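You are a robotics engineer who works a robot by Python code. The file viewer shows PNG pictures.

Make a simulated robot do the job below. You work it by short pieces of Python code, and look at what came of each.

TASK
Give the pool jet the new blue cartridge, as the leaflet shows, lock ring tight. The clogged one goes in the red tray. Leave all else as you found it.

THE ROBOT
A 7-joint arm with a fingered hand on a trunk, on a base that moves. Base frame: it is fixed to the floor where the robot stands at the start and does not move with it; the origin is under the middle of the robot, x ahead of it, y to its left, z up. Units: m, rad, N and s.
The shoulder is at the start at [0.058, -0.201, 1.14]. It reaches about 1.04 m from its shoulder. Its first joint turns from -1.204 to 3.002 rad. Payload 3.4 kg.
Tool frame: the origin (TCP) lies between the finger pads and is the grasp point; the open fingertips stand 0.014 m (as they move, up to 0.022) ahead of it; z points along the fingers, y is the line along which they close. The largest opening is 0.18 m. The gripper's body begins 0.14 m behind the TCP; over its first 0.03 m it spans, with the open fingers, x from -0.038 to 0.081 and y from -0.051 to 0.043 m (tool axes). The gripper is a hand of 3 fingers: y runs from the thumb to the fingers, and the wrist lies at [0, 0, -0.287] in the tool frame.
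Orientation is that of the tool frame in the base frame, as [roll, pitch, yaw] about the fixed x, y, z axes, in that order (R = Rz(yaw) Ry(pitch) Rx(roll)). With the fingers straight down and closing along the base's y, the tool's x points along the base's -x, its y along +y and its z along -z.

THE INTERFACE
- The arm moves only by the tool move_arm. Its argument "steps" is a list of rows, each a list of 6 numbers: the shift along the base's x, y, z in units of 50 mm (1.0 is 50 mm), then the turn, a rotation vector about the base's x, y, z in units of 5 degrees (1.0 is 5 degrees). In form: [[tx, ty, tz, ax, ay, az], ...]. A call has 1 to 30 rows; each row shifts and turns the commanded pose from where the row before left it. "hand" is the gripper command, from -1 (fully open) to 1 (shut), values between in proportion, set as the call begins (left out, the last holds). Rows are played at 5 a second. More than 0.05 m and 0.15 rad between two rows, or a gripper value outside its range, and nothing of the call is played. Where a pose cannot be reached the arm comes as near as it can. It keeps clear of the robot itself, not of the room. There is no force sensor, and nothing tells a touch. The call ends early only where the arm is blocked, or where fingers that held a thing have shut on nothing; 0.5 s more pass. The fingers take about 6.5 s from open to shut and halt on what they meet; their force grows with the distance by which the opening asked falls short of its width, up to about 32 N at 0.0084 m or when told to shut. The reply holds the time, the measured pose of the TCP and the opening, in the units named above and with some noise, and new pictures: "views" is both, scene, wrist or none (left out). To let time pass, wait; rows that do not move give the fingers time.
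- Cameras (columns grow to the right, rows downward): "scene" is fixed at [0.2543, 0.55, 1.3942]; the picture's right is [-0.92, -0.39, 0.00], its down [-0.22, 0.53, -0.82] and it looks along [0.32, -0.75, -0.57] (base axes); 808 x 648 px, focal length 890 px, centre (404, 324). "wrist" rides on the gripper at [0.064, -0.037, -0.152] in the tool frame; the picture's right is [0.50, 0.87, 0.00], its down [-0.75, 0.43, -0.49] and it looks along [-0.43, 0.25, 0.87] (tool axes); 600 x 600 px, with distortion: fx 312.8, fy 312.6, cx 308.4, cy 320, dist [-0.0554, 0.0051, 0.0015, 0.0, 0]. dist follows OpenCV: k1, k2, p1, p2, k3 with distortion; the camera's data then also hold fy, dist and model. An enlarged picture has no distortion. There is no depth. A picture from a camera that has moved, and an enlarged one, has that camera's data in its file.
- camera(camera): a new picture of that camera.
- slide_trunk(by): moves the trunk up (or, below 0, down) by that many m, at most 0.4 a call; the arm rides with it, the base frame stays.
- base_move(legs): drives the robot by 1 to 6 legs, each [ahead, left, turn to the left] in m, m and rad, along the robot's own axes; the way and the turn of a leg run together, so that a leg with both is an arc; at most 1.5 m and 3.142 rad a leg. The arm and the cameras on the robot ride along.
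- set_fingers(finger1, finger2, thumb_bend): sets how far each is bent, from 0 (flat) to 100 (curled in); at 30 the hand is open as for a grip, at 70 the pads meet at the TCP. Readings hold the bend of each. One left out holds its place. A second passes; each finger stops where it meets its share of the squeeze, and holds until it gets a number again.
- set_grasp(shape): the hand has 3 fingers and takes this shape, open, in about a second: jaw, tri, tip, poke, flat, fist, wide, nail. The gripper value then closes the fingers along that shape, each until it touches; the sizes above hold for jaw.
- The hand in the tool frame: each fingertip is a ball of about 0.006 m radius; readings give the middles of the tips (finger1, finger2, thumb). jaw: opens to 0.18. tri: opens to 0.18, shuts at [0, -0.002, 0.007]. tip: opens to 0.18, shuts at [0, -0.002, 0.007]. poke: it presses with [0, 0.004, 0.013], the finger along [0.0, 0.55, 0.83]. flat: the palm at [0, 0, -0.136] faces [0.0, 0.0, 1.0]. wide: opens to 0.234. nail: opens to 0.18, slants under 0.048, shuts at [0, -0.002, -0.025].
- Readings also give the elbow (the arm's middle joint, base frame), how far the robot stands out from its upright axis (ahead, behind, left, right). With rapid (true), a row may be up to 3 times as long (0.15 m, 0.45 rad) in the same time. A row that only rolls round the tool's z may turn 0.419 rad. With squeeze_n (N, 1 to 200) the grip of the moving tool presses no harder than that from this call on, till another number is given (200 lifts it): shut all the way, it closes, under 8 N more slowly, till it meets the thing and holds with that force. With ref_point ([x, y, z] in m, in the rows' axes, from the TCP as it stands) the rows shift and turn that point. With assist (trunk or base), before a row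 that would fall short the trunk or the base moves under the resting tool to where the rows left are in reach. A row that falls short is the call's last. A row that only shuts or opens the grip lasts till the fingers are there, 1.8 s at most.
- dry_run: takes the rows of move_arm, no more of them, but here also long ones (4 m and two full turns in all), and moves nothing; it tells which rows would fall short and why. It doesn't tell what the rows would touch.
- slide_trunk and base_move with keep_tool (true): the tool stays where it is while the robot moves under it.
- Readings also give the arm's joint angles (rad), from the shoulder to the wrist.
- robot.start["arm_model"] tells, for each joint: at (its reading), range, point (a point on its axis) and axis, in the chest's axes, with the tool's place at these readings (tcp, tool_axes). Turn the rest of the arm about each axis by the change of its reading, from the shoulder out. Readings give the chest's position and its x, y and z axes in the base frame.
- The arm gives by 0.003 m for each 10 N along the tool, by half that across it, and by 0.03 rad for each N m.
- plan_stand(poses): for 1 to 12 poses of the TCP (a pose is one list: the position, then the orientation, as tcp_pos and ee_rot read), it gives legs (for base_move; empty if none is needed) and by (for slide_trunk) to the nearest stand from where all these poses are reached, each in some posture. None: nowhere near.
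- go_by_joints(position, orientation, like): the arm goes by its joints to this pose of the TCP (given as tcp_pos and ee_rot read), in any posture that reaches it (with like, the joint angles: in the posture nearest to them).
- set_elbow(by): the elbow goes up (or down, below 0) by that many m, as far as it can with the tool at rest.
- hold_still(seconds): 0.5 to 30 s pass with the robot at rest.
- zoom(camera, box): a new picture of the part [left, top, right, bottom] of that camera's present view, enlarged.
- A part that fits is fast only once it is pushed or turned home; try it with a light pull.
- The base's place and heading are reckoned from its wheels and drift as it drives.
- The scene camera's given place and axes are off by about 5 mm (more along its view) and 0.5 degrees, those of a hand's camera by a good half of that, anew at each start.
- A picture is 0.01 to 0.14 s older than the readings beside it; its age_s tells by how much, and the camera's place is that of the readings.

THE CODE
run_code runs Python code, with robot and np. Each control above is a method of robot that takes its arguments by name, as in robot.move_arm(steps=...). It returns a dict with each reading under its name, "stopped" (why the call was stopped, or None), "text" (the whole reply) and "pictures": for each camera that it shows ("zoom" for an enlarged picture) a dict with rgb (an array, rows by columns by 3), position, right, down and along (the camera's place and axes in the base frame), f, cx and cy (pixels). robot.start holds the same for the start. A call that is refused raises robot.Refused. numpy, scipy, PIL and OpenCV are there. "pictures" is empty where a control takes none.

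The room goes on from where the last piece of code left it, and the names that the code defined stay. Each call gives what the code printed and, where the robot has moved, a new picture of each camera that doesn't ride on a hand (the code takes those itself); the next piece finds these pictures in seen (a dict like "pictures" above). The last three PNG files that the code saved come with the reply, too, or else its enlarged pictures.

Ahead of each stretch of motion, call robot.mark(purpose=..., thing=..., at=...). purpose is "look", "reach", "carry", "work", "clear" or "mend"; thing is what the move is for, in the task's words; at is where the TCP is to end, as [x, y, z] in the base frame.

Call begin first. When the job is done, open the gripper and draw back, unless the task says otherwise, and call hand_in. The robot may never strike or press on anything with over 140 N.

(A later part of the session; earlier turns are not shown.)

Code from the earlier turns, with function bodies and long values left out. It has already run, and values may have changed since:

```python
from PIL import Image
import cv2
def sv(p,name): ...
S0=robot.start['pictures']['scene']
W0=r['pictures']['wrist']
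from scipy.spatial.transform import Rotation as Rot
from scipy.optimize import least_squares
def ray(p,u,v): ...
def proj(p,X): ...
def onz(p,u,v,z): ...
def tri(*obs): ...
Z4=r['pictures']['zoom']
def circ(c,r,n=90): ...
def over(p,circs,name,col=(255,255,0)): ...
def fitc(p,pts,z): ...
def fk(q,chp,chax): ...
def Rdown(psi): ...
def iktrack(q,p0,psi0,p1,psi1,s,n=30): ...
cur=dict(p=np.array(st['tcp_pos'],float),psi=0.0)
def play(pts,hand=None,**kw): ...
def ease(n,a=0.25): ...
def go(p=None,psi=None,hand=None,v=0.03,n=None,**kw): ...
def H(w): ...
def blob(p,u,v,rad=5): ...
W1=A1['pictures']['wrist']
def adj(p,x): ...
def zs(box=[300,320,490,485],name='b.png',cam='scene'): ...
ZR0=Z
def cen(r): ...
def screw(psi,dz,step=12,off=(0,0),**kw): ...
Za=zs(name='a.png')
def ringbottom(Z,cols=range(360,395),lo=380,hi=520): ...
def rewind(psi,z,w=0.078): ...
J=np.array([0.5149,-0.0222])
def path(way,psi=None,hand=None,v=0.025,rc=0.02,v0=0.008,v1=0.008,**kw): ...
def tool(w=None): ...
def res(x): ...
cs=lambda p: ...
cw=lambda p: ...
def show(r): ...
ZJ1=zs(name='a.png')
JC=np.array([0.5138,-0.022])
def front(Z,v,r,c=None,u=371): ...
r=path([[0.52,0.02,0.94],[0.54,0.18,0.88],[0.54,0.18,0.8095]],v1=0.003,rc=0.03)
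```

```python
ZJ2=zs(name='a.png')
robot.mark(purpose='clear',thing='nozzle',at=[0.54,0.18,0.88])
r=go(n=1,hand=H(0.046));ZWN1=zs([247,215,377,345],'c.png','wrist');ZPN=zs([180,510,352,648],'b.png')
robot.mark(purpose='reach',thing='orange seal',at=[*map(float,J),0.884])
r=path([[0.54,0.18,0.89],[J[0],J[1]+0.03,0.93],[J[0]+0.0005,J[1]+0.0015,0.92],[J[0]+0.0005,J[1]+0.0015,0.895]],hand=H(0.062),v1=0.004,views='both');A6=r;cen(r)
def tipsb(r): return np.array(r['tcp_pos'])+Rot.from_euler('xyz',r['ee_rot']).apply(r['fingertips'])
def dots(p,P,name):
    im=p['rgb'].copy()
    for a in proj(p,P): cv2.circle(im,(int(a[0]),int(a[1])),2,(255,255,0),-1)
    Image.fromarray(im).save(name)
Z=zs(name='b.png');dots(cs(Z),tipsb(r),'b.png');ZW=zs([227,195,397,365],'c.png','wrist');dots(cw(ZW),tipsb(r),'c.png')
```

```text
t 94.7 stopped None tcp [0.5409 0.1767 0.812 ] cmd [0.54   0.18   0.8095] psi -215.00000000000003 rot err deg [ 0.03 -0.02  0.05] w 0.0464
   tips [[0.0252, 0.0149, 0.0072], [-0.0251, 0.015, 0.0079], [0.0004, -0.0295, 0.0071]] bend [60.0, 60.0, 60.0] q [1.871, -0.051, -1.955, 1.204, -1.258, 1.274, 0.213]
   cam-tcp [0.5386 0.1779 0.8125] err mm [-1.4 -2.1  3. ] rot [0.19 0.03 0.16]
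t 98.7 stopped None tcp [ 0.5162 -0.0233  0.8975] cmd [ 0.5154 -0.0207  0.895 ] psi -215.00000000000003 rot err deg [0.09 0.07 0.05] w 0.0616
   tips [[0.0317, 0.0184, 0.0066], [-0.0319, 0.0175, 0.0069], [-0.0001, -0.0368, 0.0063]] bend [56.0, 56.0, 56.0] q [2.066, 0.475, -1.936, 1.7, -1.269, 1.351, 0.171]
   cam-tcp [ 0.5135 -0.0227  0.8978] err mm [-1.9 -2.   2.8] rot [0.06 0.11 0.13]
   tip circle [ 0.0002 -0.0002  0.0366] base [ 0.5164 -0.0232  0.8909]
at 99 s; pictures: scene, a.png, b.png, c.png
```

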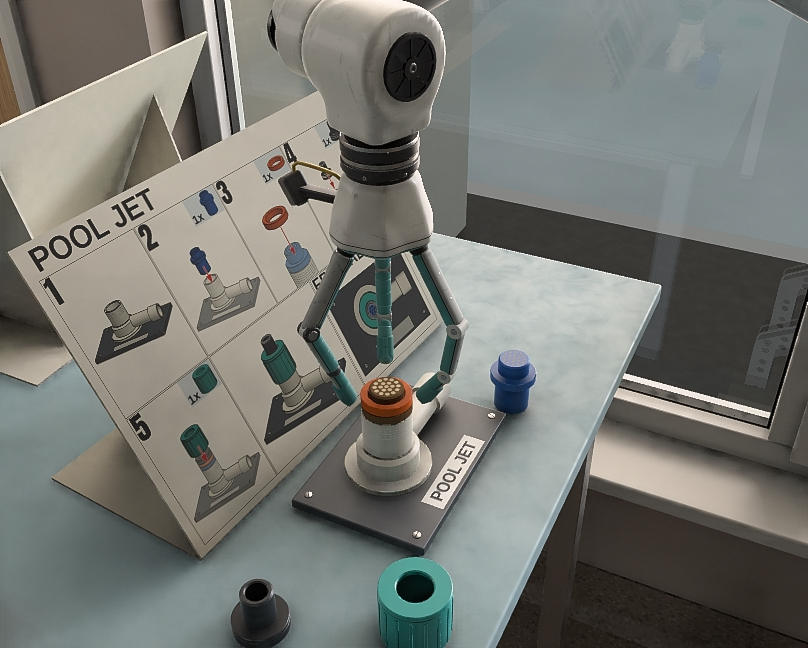

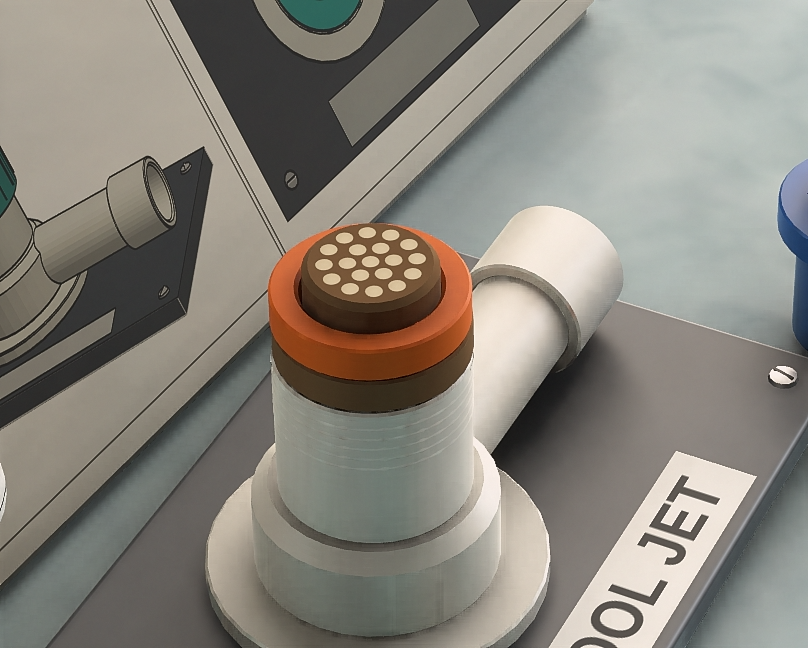

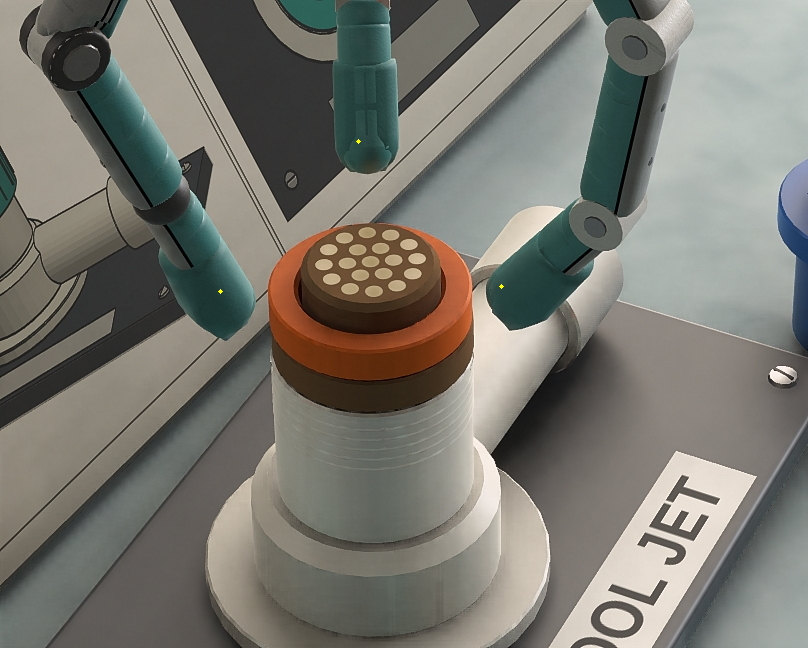

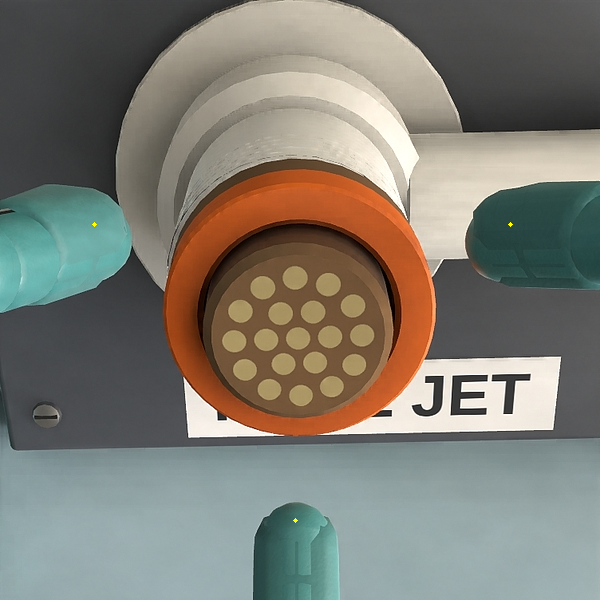

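```python
for z in (0.880,0.883,0.886): print('lowest pts',z,fitc(cs(Z),[(224,339),(511,329),(367,168)],z)[0])
for z in (0.886,0.889,0.892): print('inner pts',z,fitc(cs(Z),[(254,302),(486,293),(367,160)],z)[0])
for az in (55,175):
    for z in (0.866,0.869,0.872): print(az,z,proj(cs(Za),[JC[0]+0.0295*np.cos(np.radians(az)),JC[1]+0.0295*np.sin(np.radians(az)),z]))
Image.fromarray(cv2.resize(Za['rgb'][270:430,180:580],None,fx=2.5,fy=2.5,interpolation=cv2.INTER_CUBIC)).point(lambda v:min(255,v*1.8)).save('a.png')
print('cart top',tri((cs(Z),370.5,262),(cw(ZW),298,338)))
for z in (0.886,0.887): print(z,fitc(cw(ZW),[(203,334),(298,240),(393,334),(298,417)],z))
print('seal inner',fitc(cw(ZW),[(197,322),(299,224),(401,322),(228,253),(372,253)],0.879),'outer',fitc(cw(ZW),[(163,312),(437,312),(300,436),(205,402),(397,402)],0.879))
zs([325,370,375,410],'b.png');
```

```text
lowest pts 0.88 [ 0.5161 -0.0246  0.0393]
lowest pts 0.883 [ 0.5146 -0.0213  0.039 ]
lowest pts 0.886 [ 0.513  -0.0179  0.0388]
inner pts 0.886 [ 0.5164 -0.0269  0.0323]
inner pts 0.889 [ 0.5149 -0.0235  0.0321]
inner pts 0.892 [ 0.5133 -0.0201  0.0319]
55 0.866 [[260.0645 372.3603]]
55 0.869 [[259.5864 362.3036]]
55 0.872 [[259.1061 352.2035]]
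175 0.866 [[483.8873 365.7482]]
175 0.869 [[483.891  355.6944]]
175 0.872 [[483.8947 345.5972]]
cart top (array([ 0.5133, -0.0223,  0.8855]), [0.0003, 0.0003])
0.886 (array([ 0.5143, -0.0225,  0.0159]), np.float64(7.66722875857502e-05))
0.887 (array([ 0.5148, -0.0226,  0.0158]), np.float64(7.621190274557585e-05))
seal inner (array([ 0.5129, -0.0227,  0.0176]), np.float64(0.00012837502310647508)) outer (array([ 0.514 , -0.023 ,  0.0236]), np.float64(0.0003130086011680633))
at 99 s; pictures: a.png, b.png
```

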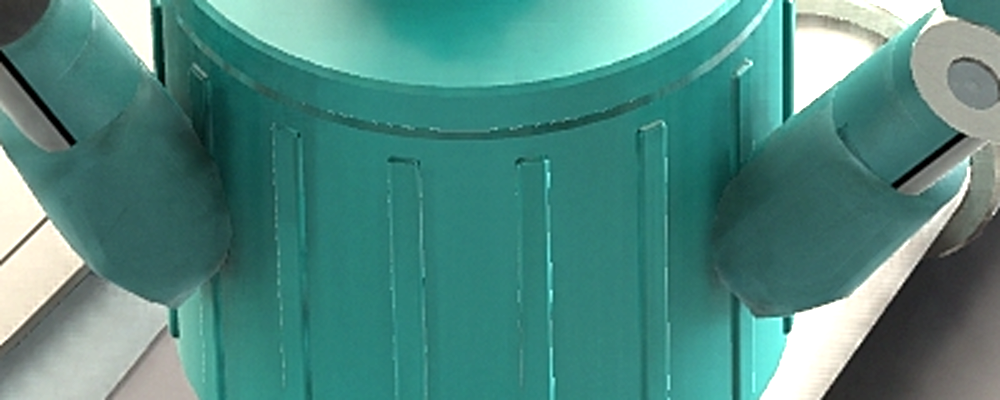

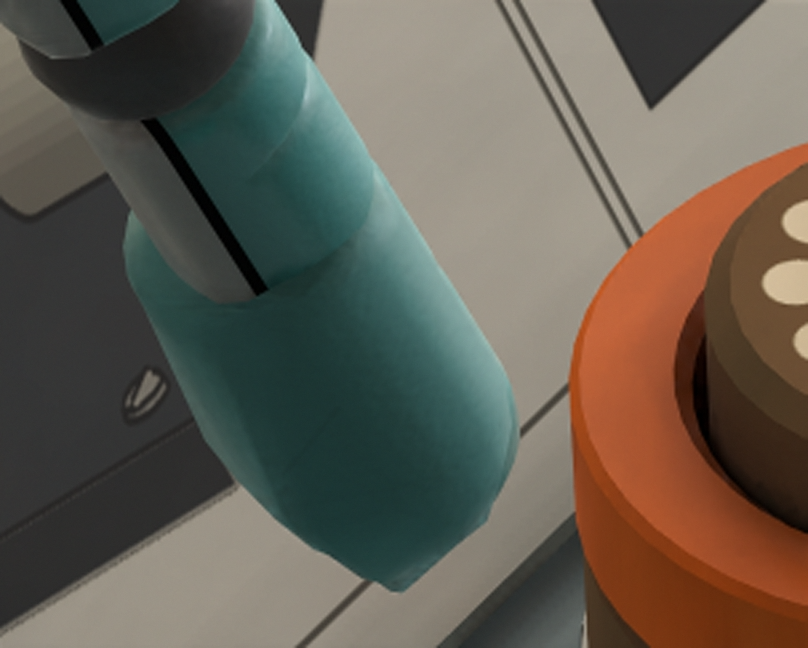

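```python
r=go([cur['p'][0],cur['p'][1],0.8822],v=0.005);Z=zs(name='a.png')
r=go(n=1,hand=1,squeeze_n=6);cen(r);Z=zs(name='b.png');ZW=zs([227,195,397,365],'c.png','wrist')
```

```text
t 99.6 stopped None tcp [ 0.514  -0.0226  0.8839] cmd [ 0.5154 -0.0207  0.8822] psi -215.00000000000003 rot err deg [ 0.03 -0.02  0.16] w 0.0616
   tips [[0.0317, 0.0184, 0.0066], [-0.0319, 0.0175, 0.0069], [-0.0001, -0.0368, 0.0063]] bend [56.0, 56.0, 56.0] q [2.047, 0.471, -1.943, 1.703, -1.288, 1.333, 0.176]
   cam-tcp [ 0.5143 -0.021   0.885 ] err mm [-1.1 -0.3  2.8] rot [0.08 0.   0.19]
t 101.2 stopped None tcp [ 0.5138 -0.0226  0.8839] cmd [ 0.5154 -0.0207  0.8822] psi -215.00000000000003 rot err deg [ 0.03 -0.02  0.05] w 0.0439
   tips [[0.0233, 0.0132, 0.0073], [-0.0234, 0.0138, 0.007], [0.0001, -0.0276, 0.0075]] bend [61.0, 61.0, 60.0] q [2.047, 0.471, -1.943, 1.703, -1.288, 1.333, 0.176]
   cam-tcp [ 0.5142 -0.0209  0.8849] err mm [-1.2 -0.2  2.7] rot [0.12 0.02 0.17]
   tip circle [-0.0002 -0.0004  0.0272] base [ 0.5139 -0.0221  0.8766]
at 101 s; pictures: scene, a.png, b.png, c.png
```

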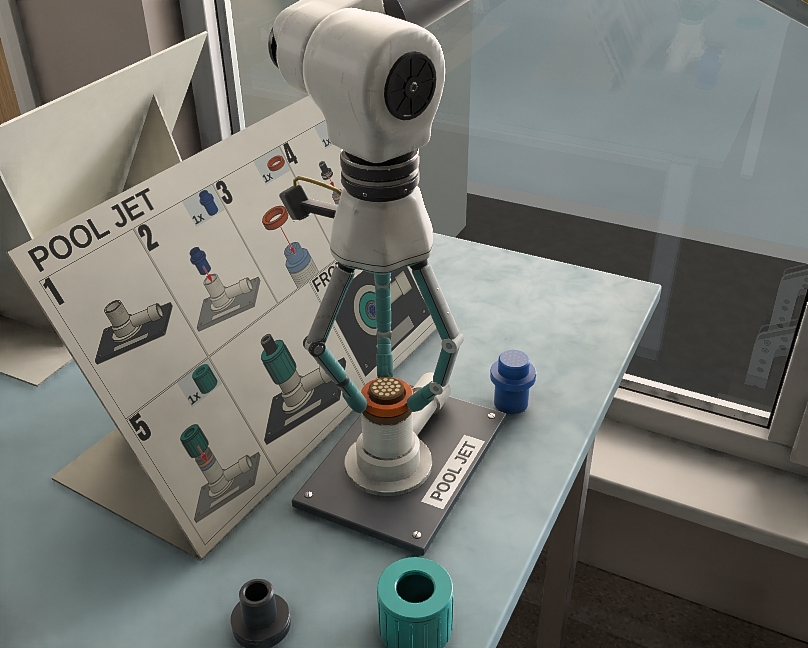

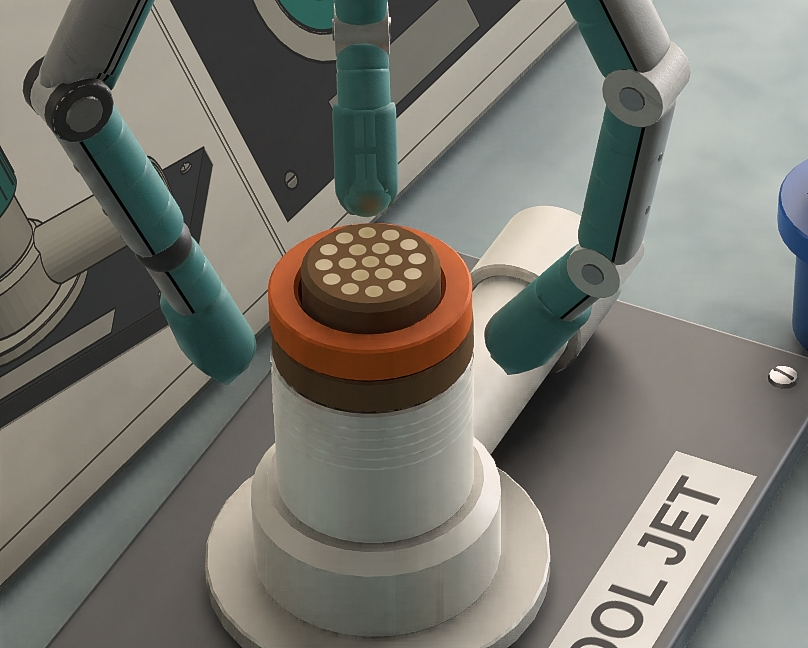

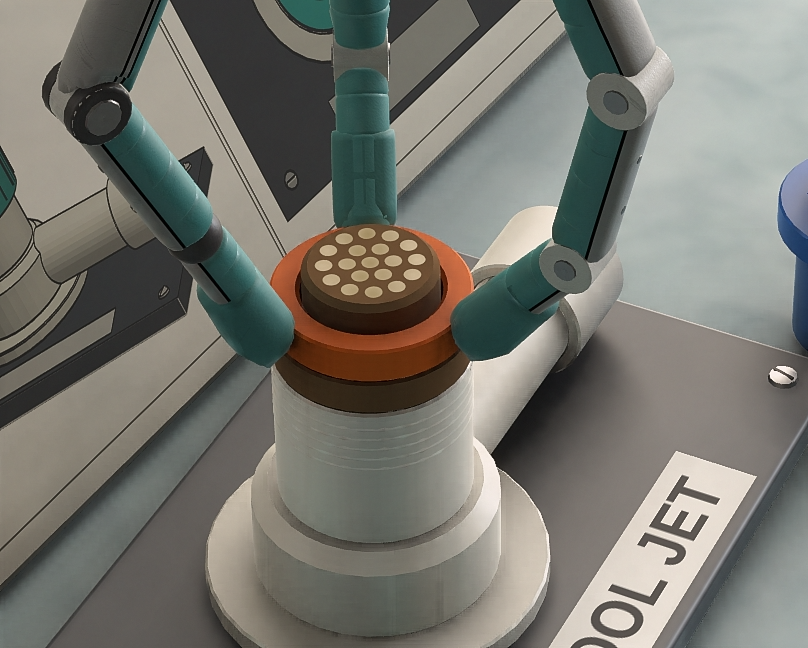

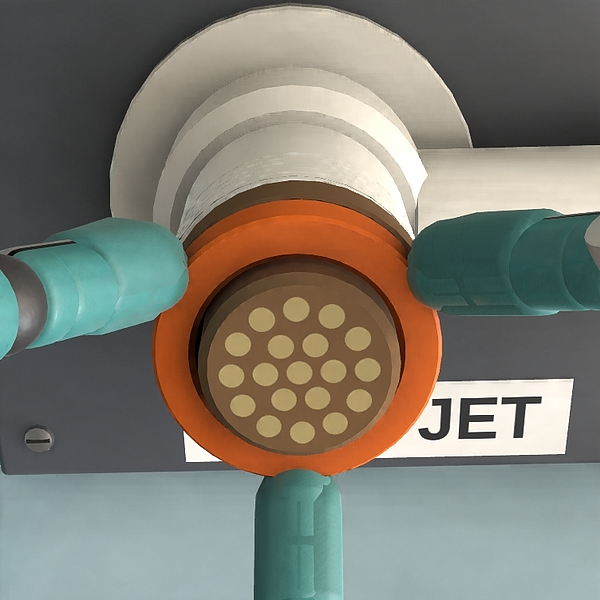

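```python
ZWS0=ZW;ZS0=Z;CS0=cur['p'].copy()
robot.mark(purpose='carry',thing='orange seal',at=[0.43,-0.285,0.794])
r=go(cur['p']+[0,0.0005,0.028],v=0.005);cen(r);ZS1=zs(name='b.png');ZWS1=zs([227,195,397,365],'c.png','wrist')
```

```text
t 103.2 stopped None tcp [ 0.5151 -0.0218  0.9137] cmd [ 0.5154 -0.0202  0.9102] psi -215.00000000000003 rot err deg [ 0.03 -0.02  0.05] w 0.043
   tips [[0.0233, 0.0132, 0.0073], [-0.0234, 0.0138, 0.007], [0.0001, -0.0276, 0.0075]] bend [61.0, 61.0, 60.0] q [2.086, 0.471, -1.929, 1.693, -1.248, 1.367, 0.164]
   cam-tcp [ 0.5127 -0.0221  0.9137] err mm [-2.7 -1.9  3.5] rot [ 0.07 -0.09  0.18]
   tip circle [-0.0002 -0.0004  0.0272] base [ 0.5152 -0.0213  0.9064]
at 103 s; pictures: scene, b.png, c.png
```

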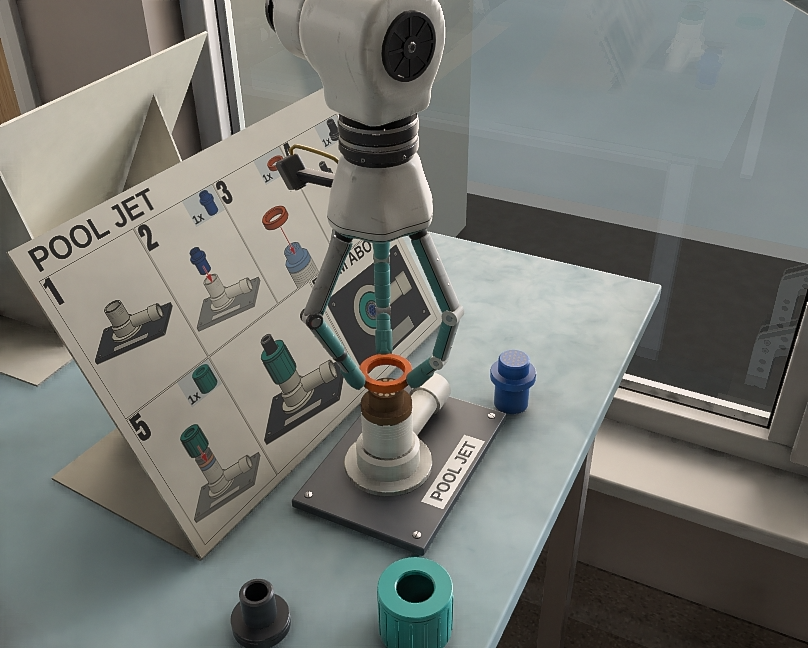

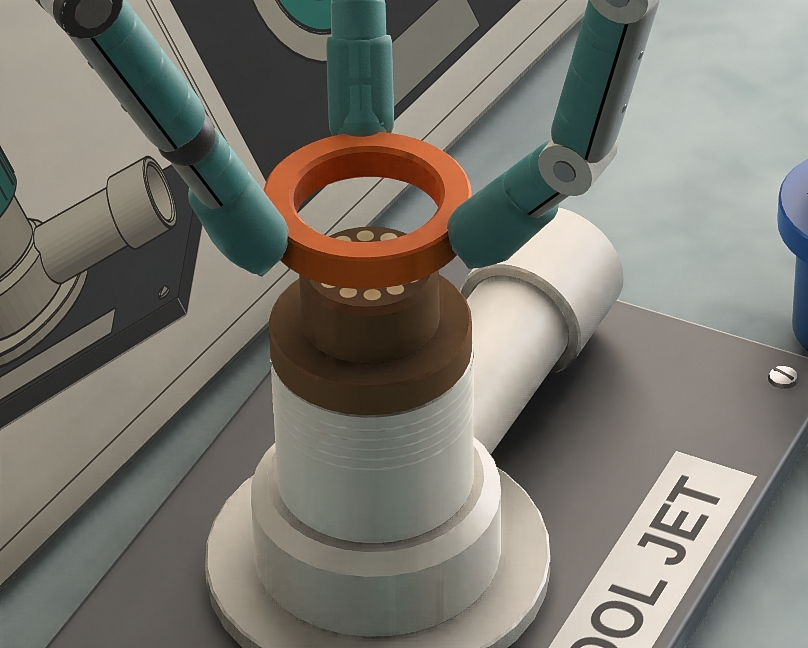

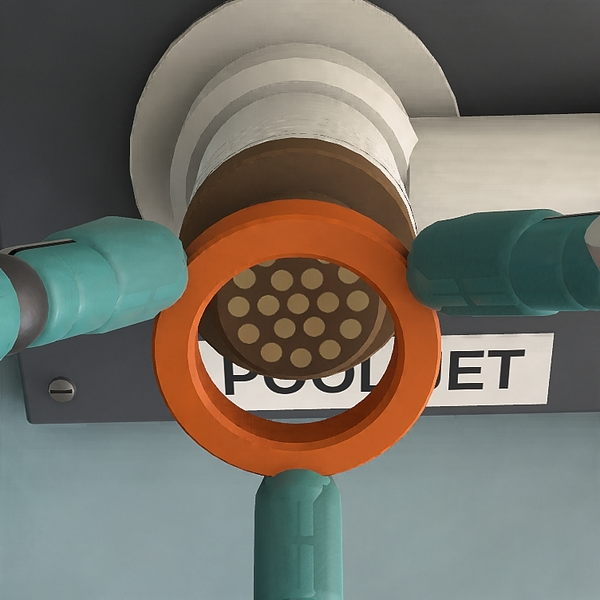

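```python
print('wall foot',onz(S0,600,575,0),onz(S0,780,630,0),onz(W1,415,490,0),onz(W1,452,330,0),onz(W0,85,30,0))
print('elbow now',r['elbow'])
for P in [(0.43,-0.285,0.795),(0.435,-0.166,0.84),(0.40,-0.03,0.795),(0.46,0.27,0.795)]:
    q=iktrack(r['joint angles'],r['tcp_pos'],-215,P,-215,r);print(P,q,fk(q,r['chest position'],r['chest axes'])[2])
print('table edge',[onz(cw(W1),u,v,0.7795) for u,v in [(30,322),(200,318),(450,314)]])
for P in [(0.79,0.34,0.86),(0.77,0.33,0.86)]:
    print(robot.dry_run(steps=[[*((np.array(P)-cur['p'])/0.05),0,0,0]])['text'])
print(robot.plan_stand(poses=[[0.79,0.34,0.85,*r['ee_rot']],[0.79,0.34,0.95,*r['ee_rot']],[*J,0.88,*r['ee_rot']],[0.435,-0.166,0.84,*r['ee_rot']]])['text'])
```

```text
wall foot [ 0.3484 -0.6491  0.    ] [ 0.0167 -0.6537  0.    ] [-1.366  -0.5097  0.    ] [-0.1902 -0.5678  0.    ] [ 0.2829 -0.6059  0.    ]
elbow now [0.3903, -0.3502, 1.2649]
(0.43, -0.285, 0.795) [ 2.0587  1.2026 -2.1628  2.0371 -1.5701  1.29   -0.1634] [ 0.2159 -0.5529  1.1807]
(0.435, -0.166, 0.84) [ 2.0735  0.8921 -2.0705  2.0579 -1.454   1.2893  0.1305] [ 0.3075 -0.4854  1.2224]
(0.4, -0.03, 0.795) [ 1.9732  0.4864 -2.0492  2.0298 -1.4946  1.159   0.5086] [ 0.4009 -0.3582  1.2222]
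(0.46, 0.27, 0.795) [ 1.8426 -0.2749 -1.9497  1.1419 -1.2568  1.2599  0.38  ] [ 0.4169 -0.0703  1.1815]
table edge [array([0.3822, 0.4152, 0.7795]), array([0.3662, 0.1633, 0.7795]), array([ 0.3425, -0.1817,  0.7795])]
would fall short: row 1 (row 1: joint 2 at its end (1 is at the shoulder); short by 0.177 m and 0.0 rad; no clear posture reaches the last pose from here; it does with the base 0.141 m ahead and 0.141 to the left and the trunk moved by -0.15; with assist the robot looks for a place from which the rows are in reach)
fingertips at the last pose, as now bent (base frame): [[0.802, 0.315, 0.855], [0.763, 0.341, 0.855], [0.806, 0.36, 0.855]]
would fall short: row 1 (row 1: joint 2 at its end (1 is at the shoulder); short by 0.154 m and 0.0 rad; no clear posture reaches the last pose from here; it does with the base 0.141 m ahead and 0.141 to the left; with assist the robot looks for a place from which the rows are in reach)
fingertips at the last pose, as now bent (base frame): [[0.782, 0.305, 0.855], [0.743, 0.331, 0.855], [0.786, 0.35, 0.855]]
legs: [[0.225, 0.225, 0.0]]
by: 0.0
at 103 s; pictures: scene
```

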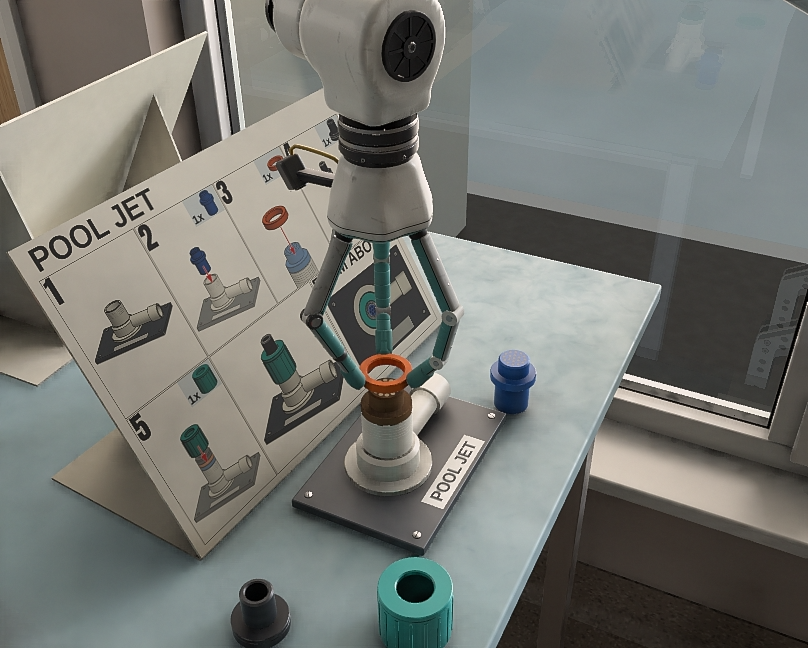

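```python
robot.mark(purpose='carry',thing='orange seal',at=[0.398,-0.02,0.794])
r=path([[0.398,-0.02,0.90],[0.398,-0.02,0.7925]],v1=0.003,rc=0.055);cen(r)
ZP=zs([440,440,580,552],'a.png');ZW=zs([227,195,397,365],'c.png','wrist')
```

```text
t 107.0 stopped None tcp [ 0.3985 -0.0218  0.7949] cmd [ 0.398  -0.02    0.7925] psi -215.00000000000003 rot err deg [-0.04  0.31  0.11] w 0.0431
   tips [[0.0233, 0.0132, 0.0073], [-0.0234, 0.0138, 0.007], [0.0001, -0.0276, 0.0075]] bend [61.0, 60.0, 60.0] q [1.977, 0.459, -2.046, 2.032, -1.487, 1.155, 0.532]
   cam-tcp [ 0.3969 -0.0218  0.7952] err mm [-1.1 -1.8  2.7] rot [-0.08  0.23  0.24]
   tip circle [-0.0002 -0.0004  0.0272] base [ 0.3985 -0.0213  0.7876]
at 107 s; pictures: scene, a.png, c.png
```

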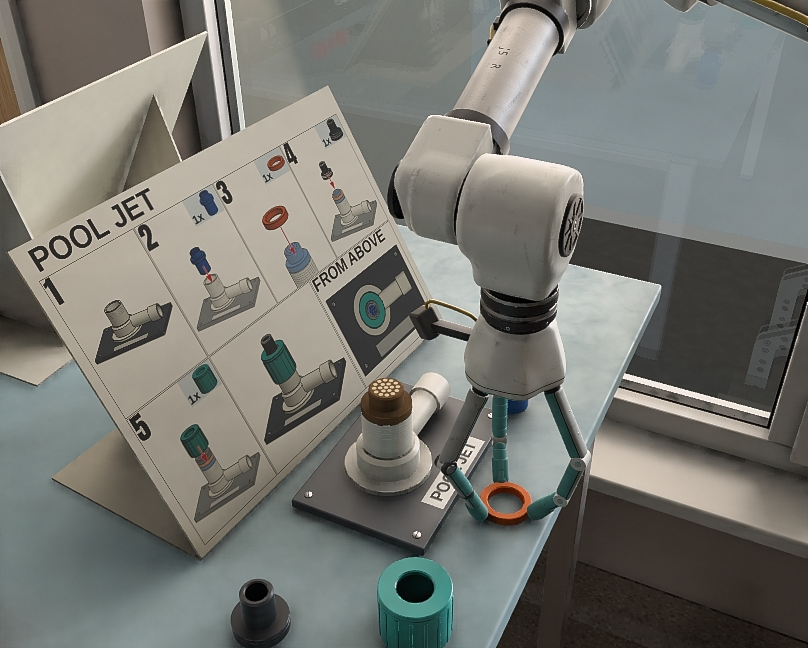

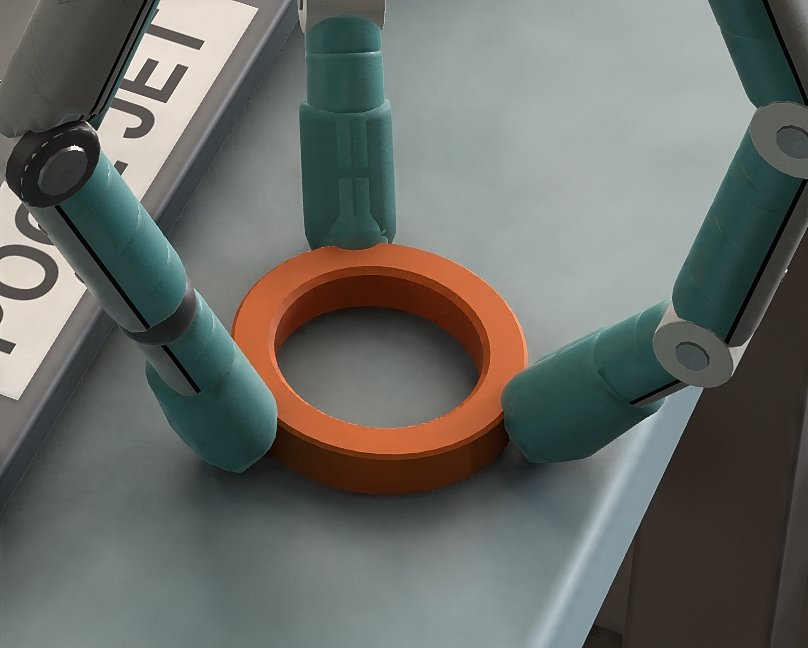

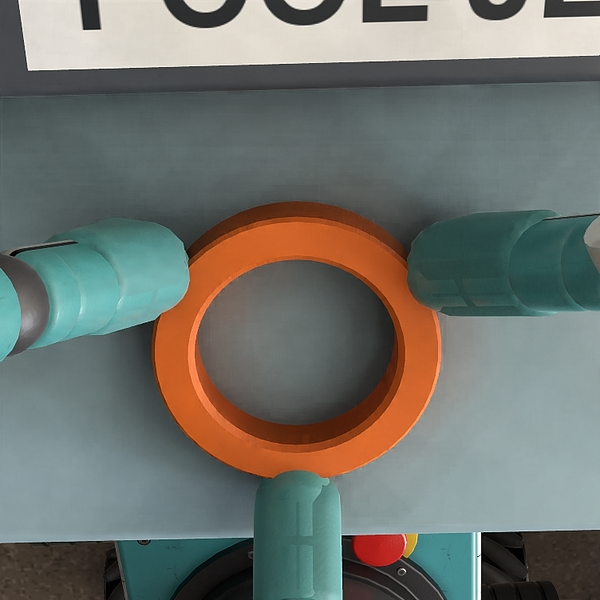

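```python
robot.mark(purpose='clear',thing='orange seal',at=[0.398,-0.02,0.87])
r=go(n=1,hand=H(0.060));ZPS=zs([440,440,580,552],'a.png');ZWS2=zs([227,195,397,365],'c.png','wrist');WS2=robot.camera(camera='wrist')['pictures']['wrist']
robot.mark(purpose='reach',thing='clogged cartridge',at=[*map(float,J),0.888])
r=path([[0.398,-0.02,0.915],[0.5154,-0.0207,0.925],[0.5154,-0.0207,0.8855]],v1=0.004,rc=0.05);cen(r)
ZC0=zs(name='b.png');ZWC0=zs([227,195,397,365],'c.png','wrist');WC0=robot.camera(camera='wrist')['pictures']['wrist']
```

```text
t 108.6 stopped None tcp [ 0.3988 -0.0223  0.795 ] cmd [ 0.398  -0.02    0.7925] psi -215.00000000000003 rot err deg [-0.1   0.21  0.11] w 0.064
   tips [[0.035, 0.0197, 0.0069], [-0.035, 0.0212, 0.0082], [-0.0001, -0.0362, 0.0072]] bend [55.0, 55.0, 57.0] q [1.979, 0.459, -2.046, 2.032, -1.487, 1.157, 0.532]
   cam-tcp [ 0.3972 -0.0223  0.7953] err mm [-0.8 -2.3  2.8] rot [-0.18  0.21  0.22]
t 112.3 stopped None tcp [ 0.5154 -0.0221  0.886 ] cmd [ 0.5154 -0.0207  0.8855] psi -215.00000000000003 rot err deg [-0.04  0.31  0.11] w 0.0597
   tips [[0.0307, 0.0183, 0.0078], [-0.0321, 0.0182, 0.0077], [-0.0001, -0.0362, 0.0072]] bend [57.0, 57.0, 57.0] q [2.054, 0.471, -1.946, 1.7, -1.279, 1.337, 0.173]
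   cam-tcp [ 0.514  -0.0232  0.8872] err mm [-1.4 -2.5  1.7] rot [0.02 0.11 0.12]
   tip circle [-0.0007  0.0001  0.0363] base [ 0.5148 -0.0218  0.8784]
at 112 s; pictures: scene, a.png, b.png, c.png
```

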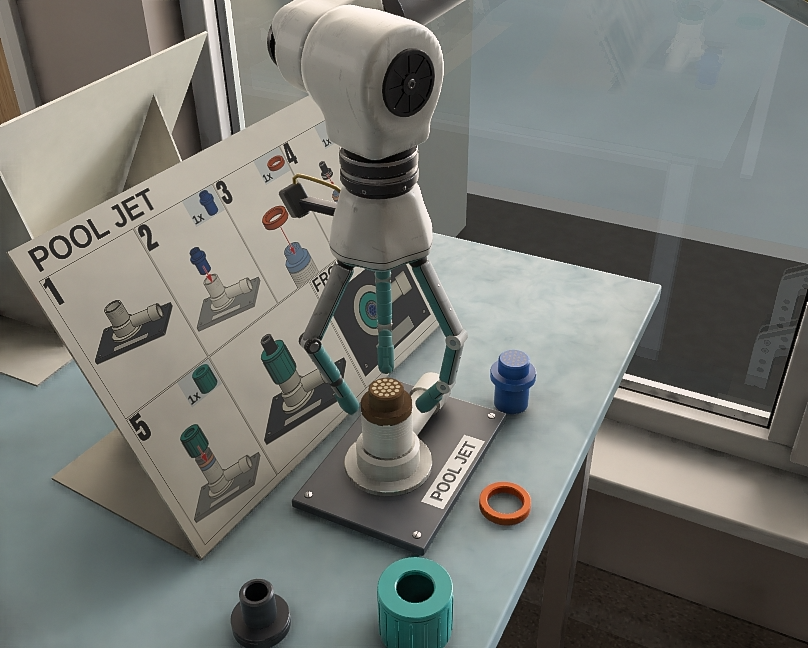

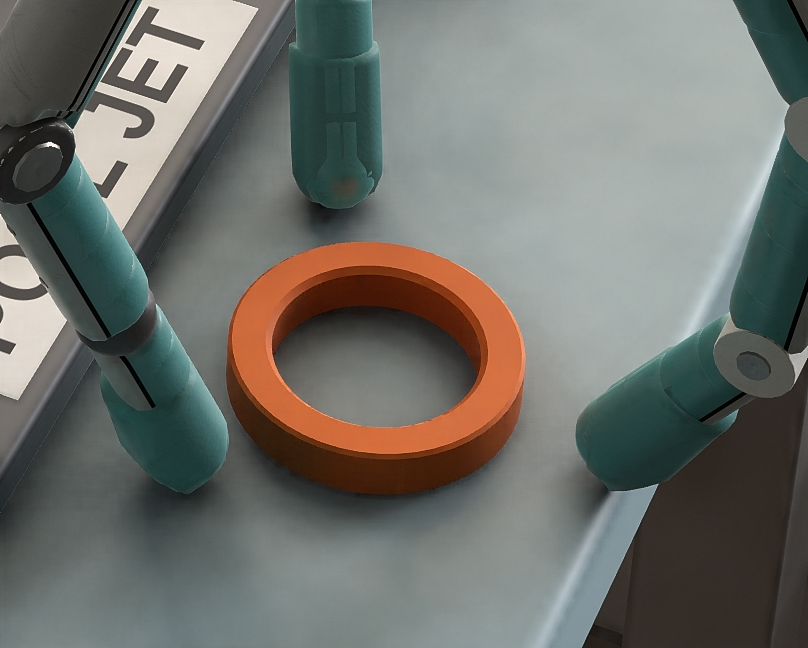

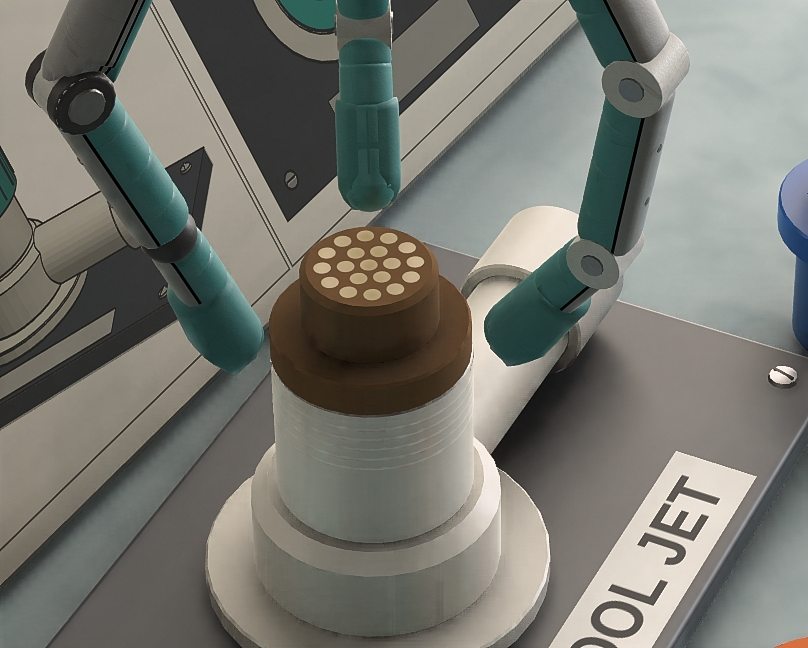

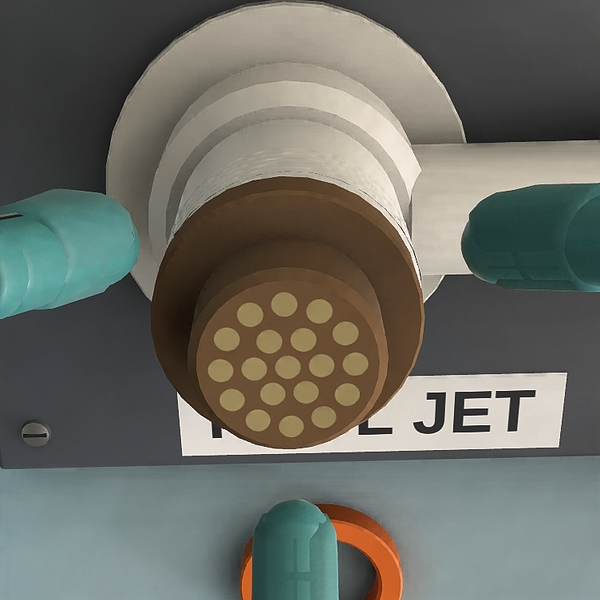

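```python
P=cur['p']+[0.0003,0.0015,0.0005]
r=play([(P,-215),(P,-215)],hand=1,squeeze_n=12);cen(r);ZC1=zs(name='a.png');ZWC1=zs([227,195,397,365],'b.png','wrist');CC0=cur['p'].copy()
```

```text
t 113.2 stopped None tcp [ 0.5162 -0.0218  0.886 ] cmd [ 0.5157 -0.0192  0.886 ] psi -215 rot err deg [-0.04  0.31  0.11] w 0.0413
   tips [[0.0217, 0.0128, 0.0067], [-0.0235, 0.0129, 0.0066], [-0.0002, -0.0258, 0.007]] bend [61.0, 61.0, 61.0] q [2.053, 0.468, -1.944, 1.695, -1.279, 1.337, 0.171]
   cam-tcp [ 0.5142 -0.0226  0.8871] err mm [-1.5 -3.4  1.1] rot [-0.07  0.19  0.11]
   tip circle [-0.0009  0.0001  0.0259] base [ 0.5153 -0.0214  0.8792]
at 114 s; pictures: scene, a.png, b.png
```

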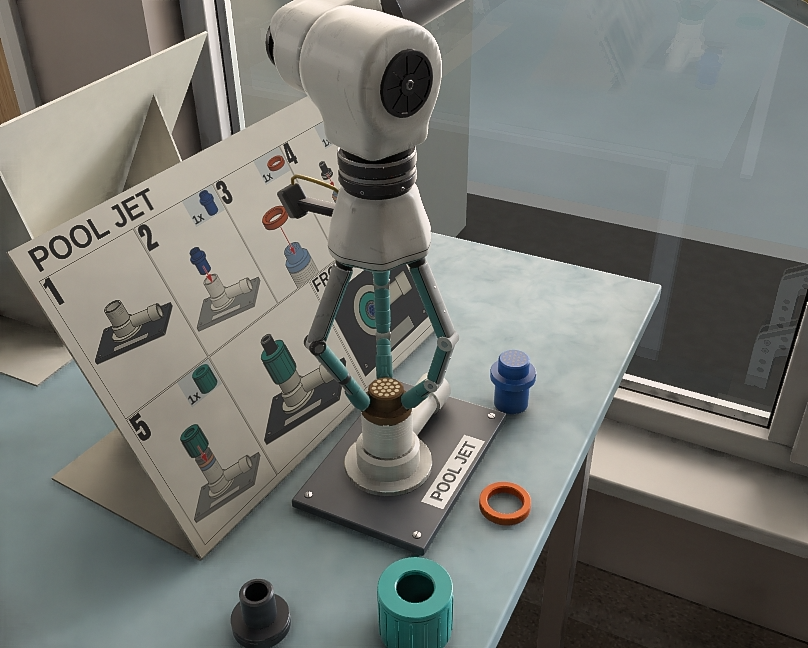

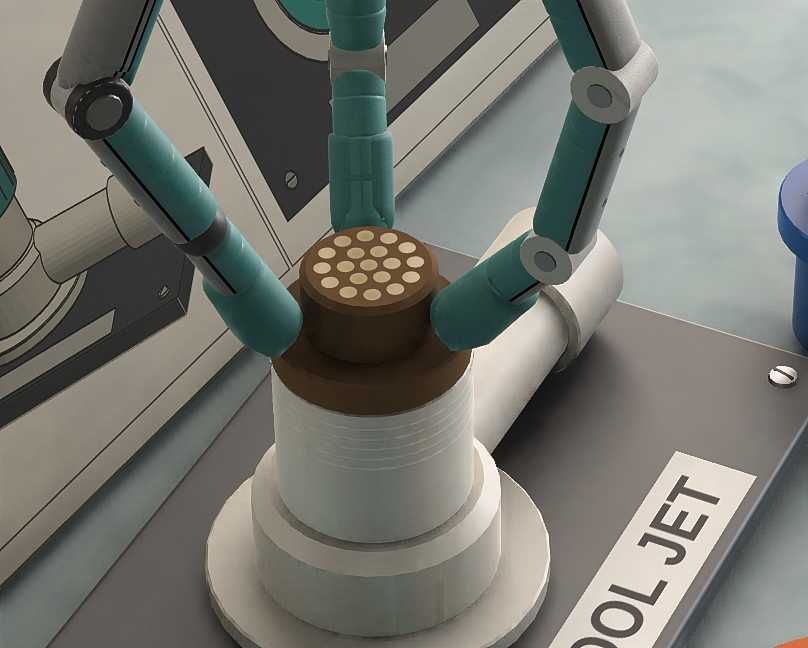

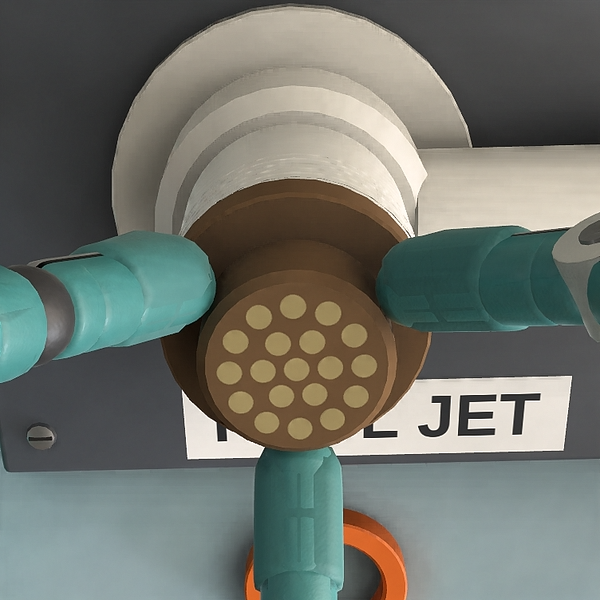

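```python
robot.mark(purpose='carry',thing='clogged cartridge',at=[0.785,0.34,0.845])
P=cur['p'].copy()
r=play([(P,-215)]+[(P+np.array([0,0.001,0.06])*s,-215) for s in ease(11)],views='both');cen(r);A7=r
ZC2=zs([280,280,500,485],'a.png');ZWC2=zs([227,195,397,365],'b.png','wrist')
for tilt in (20,30,40):
    rv=np.array([0.6,-0.8,0])*tilt/5
    print(tilt,robot.dry_run(steps=[[*((np.array([0.76,0.32,0.85])-cur['p'])/0.05),*rv]])['text'])
print(robot.plan_stand(poses=[[0.785,0.335,0.84,*r['ee_rot']],[0.785,0.335,0.92,*r['ee_rot']]])['text'])
for b in [(0.05,0.3),(0.08,0.3),(0.05,0.35),(0.1,0.25),(0.0,0.4)]:
    print(b,robot.dry_run(steps=[[*((np.array([0.785-b[0],0.335-b[1],0.92])-cur['p'])/0.05),0,0,0],[0,0,-1.6,0,0,0]])['text'])
```

```text
t 116.5 stopped None tcp [ 0.5163 -0.0203  0.9494] cmd [ 0.5157 -0.0182  0.946 ] psi -215 rot err deg [-0.04  0.31  0.11] w 0.0298
   tips [[0.0174, 0.0084, 0.0066], [-0.0183, 0.0108, 0.0069], [0.0004, -0.0188, 0.0059]] bend [64.0, 64.0, 63.0] q [2.14, 0.469, -1.904, 1.667, -1.192, 1.424, 0.141]
   cam-tcp [ 0.5153 -0.0211  0.9491] err mm [-0.4 -2.9  3.1] rot [0.03 0.22 0.04]
   tip circle [-0.001   0.001   0.0199] base [ 0.5148 -0.0205  0.9429]
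20 would fall short: row 1 (row 1: joint 2 at its end (1 is at the shoulder); short by 0.054 m and 0.035 rad; the last pose is in reach with the trunk moved by -0.15 m; with assist the robot looks for a place from which the rows are in reach)
fingertips at the last pose, as now bent (base frame): [[0.771, 0.303, 0.844], [0.742, 0.322, 0.839], [0.772, 0.334, 0.852]]
30 every row is in reach
fingertips at the last pose, as now bent (base frame): [[0.772, 0.303, 0.844], [0.744, 0.323, 0.837], [0.772, 0.334, 0.855]]
40 every row is in reach
fingertips at the last pose, as now bent (base frame): [[0.773, 0.304, 0.844], [0.746, 0.324, 0.836], [0.771, 0.334, 0.859]]
legs: [[0.225, 0.225, 0.0]]
by: 0.0
(0.05, 0.3) every row is in reach
fingertips at the last pose, as now bent (base frame): [[0.744, 0.016, 0.835], [0.714, 0.035, 0.835], [0.746, 0.049, 0.836]]
(0.08, 0.3) every row is in reach
fingertips at the last pose, as now bent (base frame): [[0.714, 0.016, 0.835], [0.684, 0.035, 0.835], [0.716, 0.049, 0.836]]
(0.05, 0.35) every row is in reach
fingertips at the last pose, as now bent (base frame): [[0.744, -0.034, 0.835], [0.714, -0.015, 0.835], [0.746, -0.001, 0.836]]
(0.1, 0.25) every row is in reach
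fingertips at the last pose, as now bent (base frame): [[0.694, 0.066, 0.835], [0.664, 0.085, 0.835], [0.696, 0.099, 0.836]]
(0.0, 0.4) every row is in reach
fingertips at the last pose, as now bent (base frame): [[0.794, -0.084, 0.835], [0.764, -0.065, 0.835], [0.796, -0.051, 0.836]]
at 117 s; pictures: scene, a.png, b.png
```

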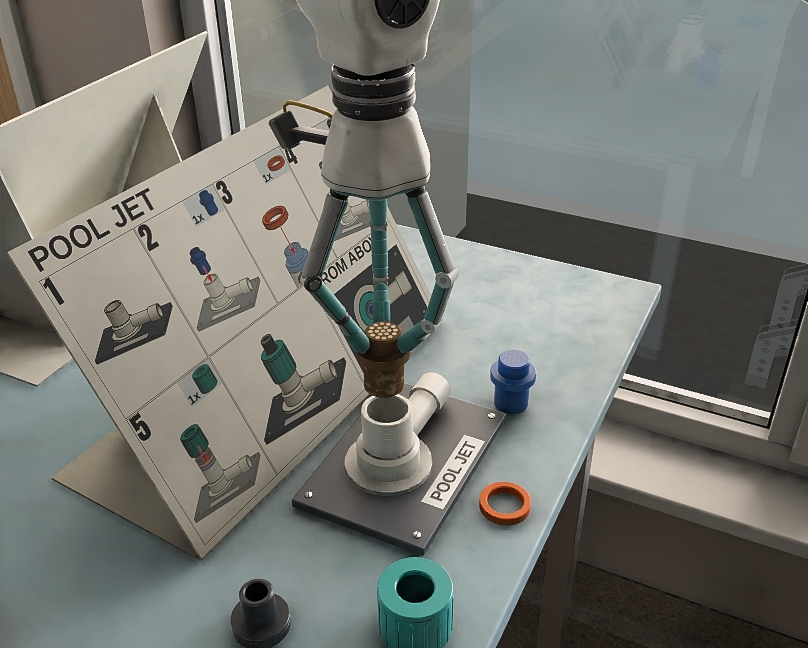

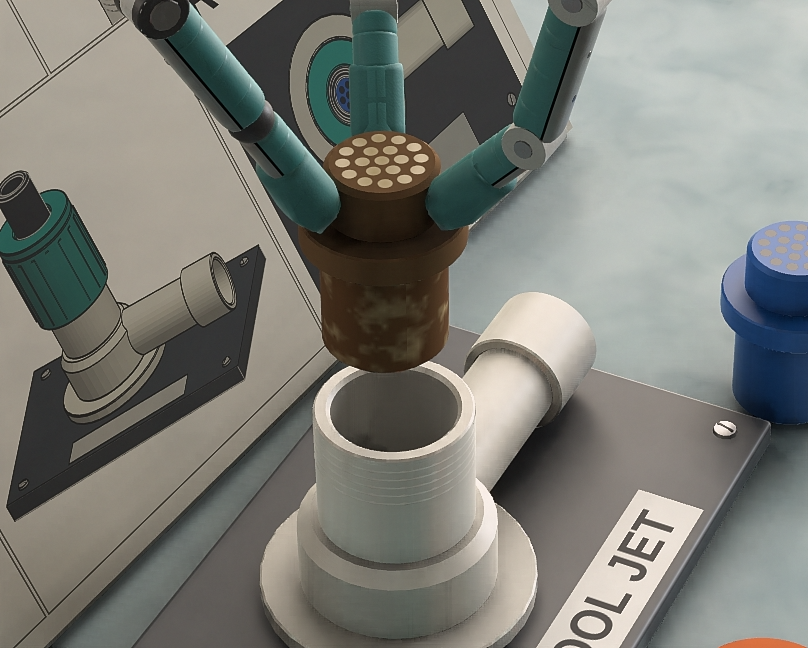

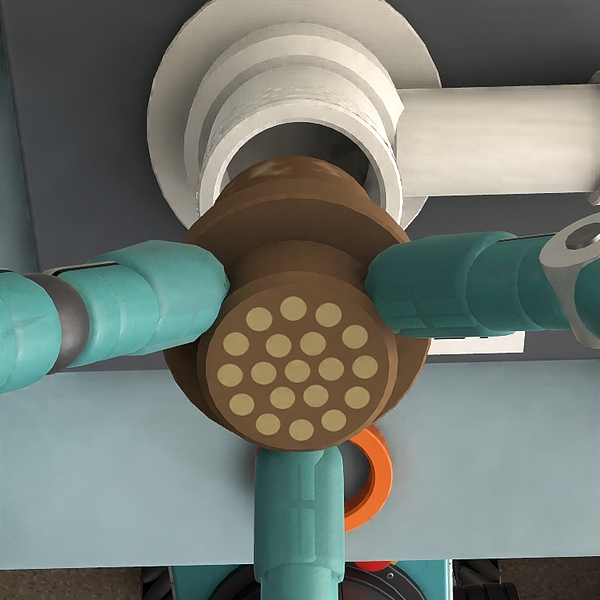

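```python
print(A7['robot x, y, heading'])
B0=np.array(A7['robot x, y, heading'])
r=robot.base_move(legs=[[0.07,0.32,0.0]]);print(r['text']);B1=np.array(r['robot x, y, heading'])
def ride(Ba,Bb):
    d=Bb[2]-Ba[2];cur['p']=np.r_[Bb[:2],0]+Rot.from_euler('z',d).apply(cur['p']-np.r_[Ba[:2],0]);cur['psi']+=np.degrees(d)
ride(B0,B1);show(r)
W8=robot.camera(camera='wrist')['pictures']['wrist'];sv(W8,'a.png');print({k:v for k,v in r['pictures']['scene'].items() if k!='rgb'})
for h in (0.025,0.03,0.035): print([onz(cw(Z4),u,v,0.7795+h)[:2] for u,v in [(298,155),(458,218),(360,323),(210,266)]])
print([onz(cw(Z4),u,v,0.7795)[:2] for u,v in [(305,118),(457,180)]])
```

```text
[0.0034, -0.004, -0.0]
t: 118.9
tcp_pos: [0.5842, 0.2932, 0.9477]
ee_rot: [3.14, 0.004, -0.62]
gripper_width: 0.0298
shape: jaw
bend: [64.0, 64.0, 63.0]
fingertips: [[0.017, 0.0099, 0.0069], [-0.018, 0.0099, 0.0079], [0.0004, -0.0188, 0.0059]]
joint angles: [2.14, 0.476, -1.906, 1.67, -1.192, 1.422, 0.14]
elbow: [0.449, -0.0323, 1.2807]
trunk travel left (down, up): [-0.246, 0.297]
robot x, y, heading: [0.0727, 0.3211, -0.011]
stands out: [0.626, 0.264, 0.253, 0.433]
chest position: [0.1107, 0.3165, 1.1382]
chest axes: [[0.9911, -0.0088, -0.1328], [0.0094, 1.0, 0.0032], [0.1328, -0.0044, 0.9911]]
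t 118.9 stopped None tcp [0.5842 0.2932 0.9477] cmd [0.5848 0.3013 0.946 ] psi -215.63025357464392 rot err deg [0.06 0.24 0.11] w 0.0298
   tips [[0.017, 0.0099, 0.0069], [-0.018, 0.0099, 0.0079], [0.0004, -0.0188, 0.0059]] bend [64.0, 64.0, 63.0] q [2.14, 0.476, -1.906, 1.67, -1.192, 1.422, 0.14]
   cam-tcp [0.5835 0.2929 0.9496] err mm [-1.4 -8.4  3.6] rot [0.04 0.13 0.17]
{'position': array([0.2543, 0.55  , 1.3942]), 'right': array([-0.9205, -0.3906,  0.    ]), 'down': array([-0.2239,  0.5276, -0.8195]), 'along': array([ 0.3201, -0.7544, -0.5731]), 'f': 890.2, 'cx': 404.0, 'cy': 324.0, 'age_s': 0.074}
[array([0.7287, 0.2844]), array([0.7321, 0.4101]), array([0.881 , 0.4034]), array([0.8719, 0.2755])]
[array([0.7228, 0.2829]), array([0.7262, 0.4071]), array([0.8732, 0.4005]), array([0.8643, 0.2741])]
[array([0.7169, 0.2814]), array([0.7202, 0.4041]), array([0.8655, 0.3976]), array([0.8566, 0.2728])]
[array([0.7212, 0.281 ]), array([0.7247, 0.4041])]
at 119 s; pictures: scene, a.png
```

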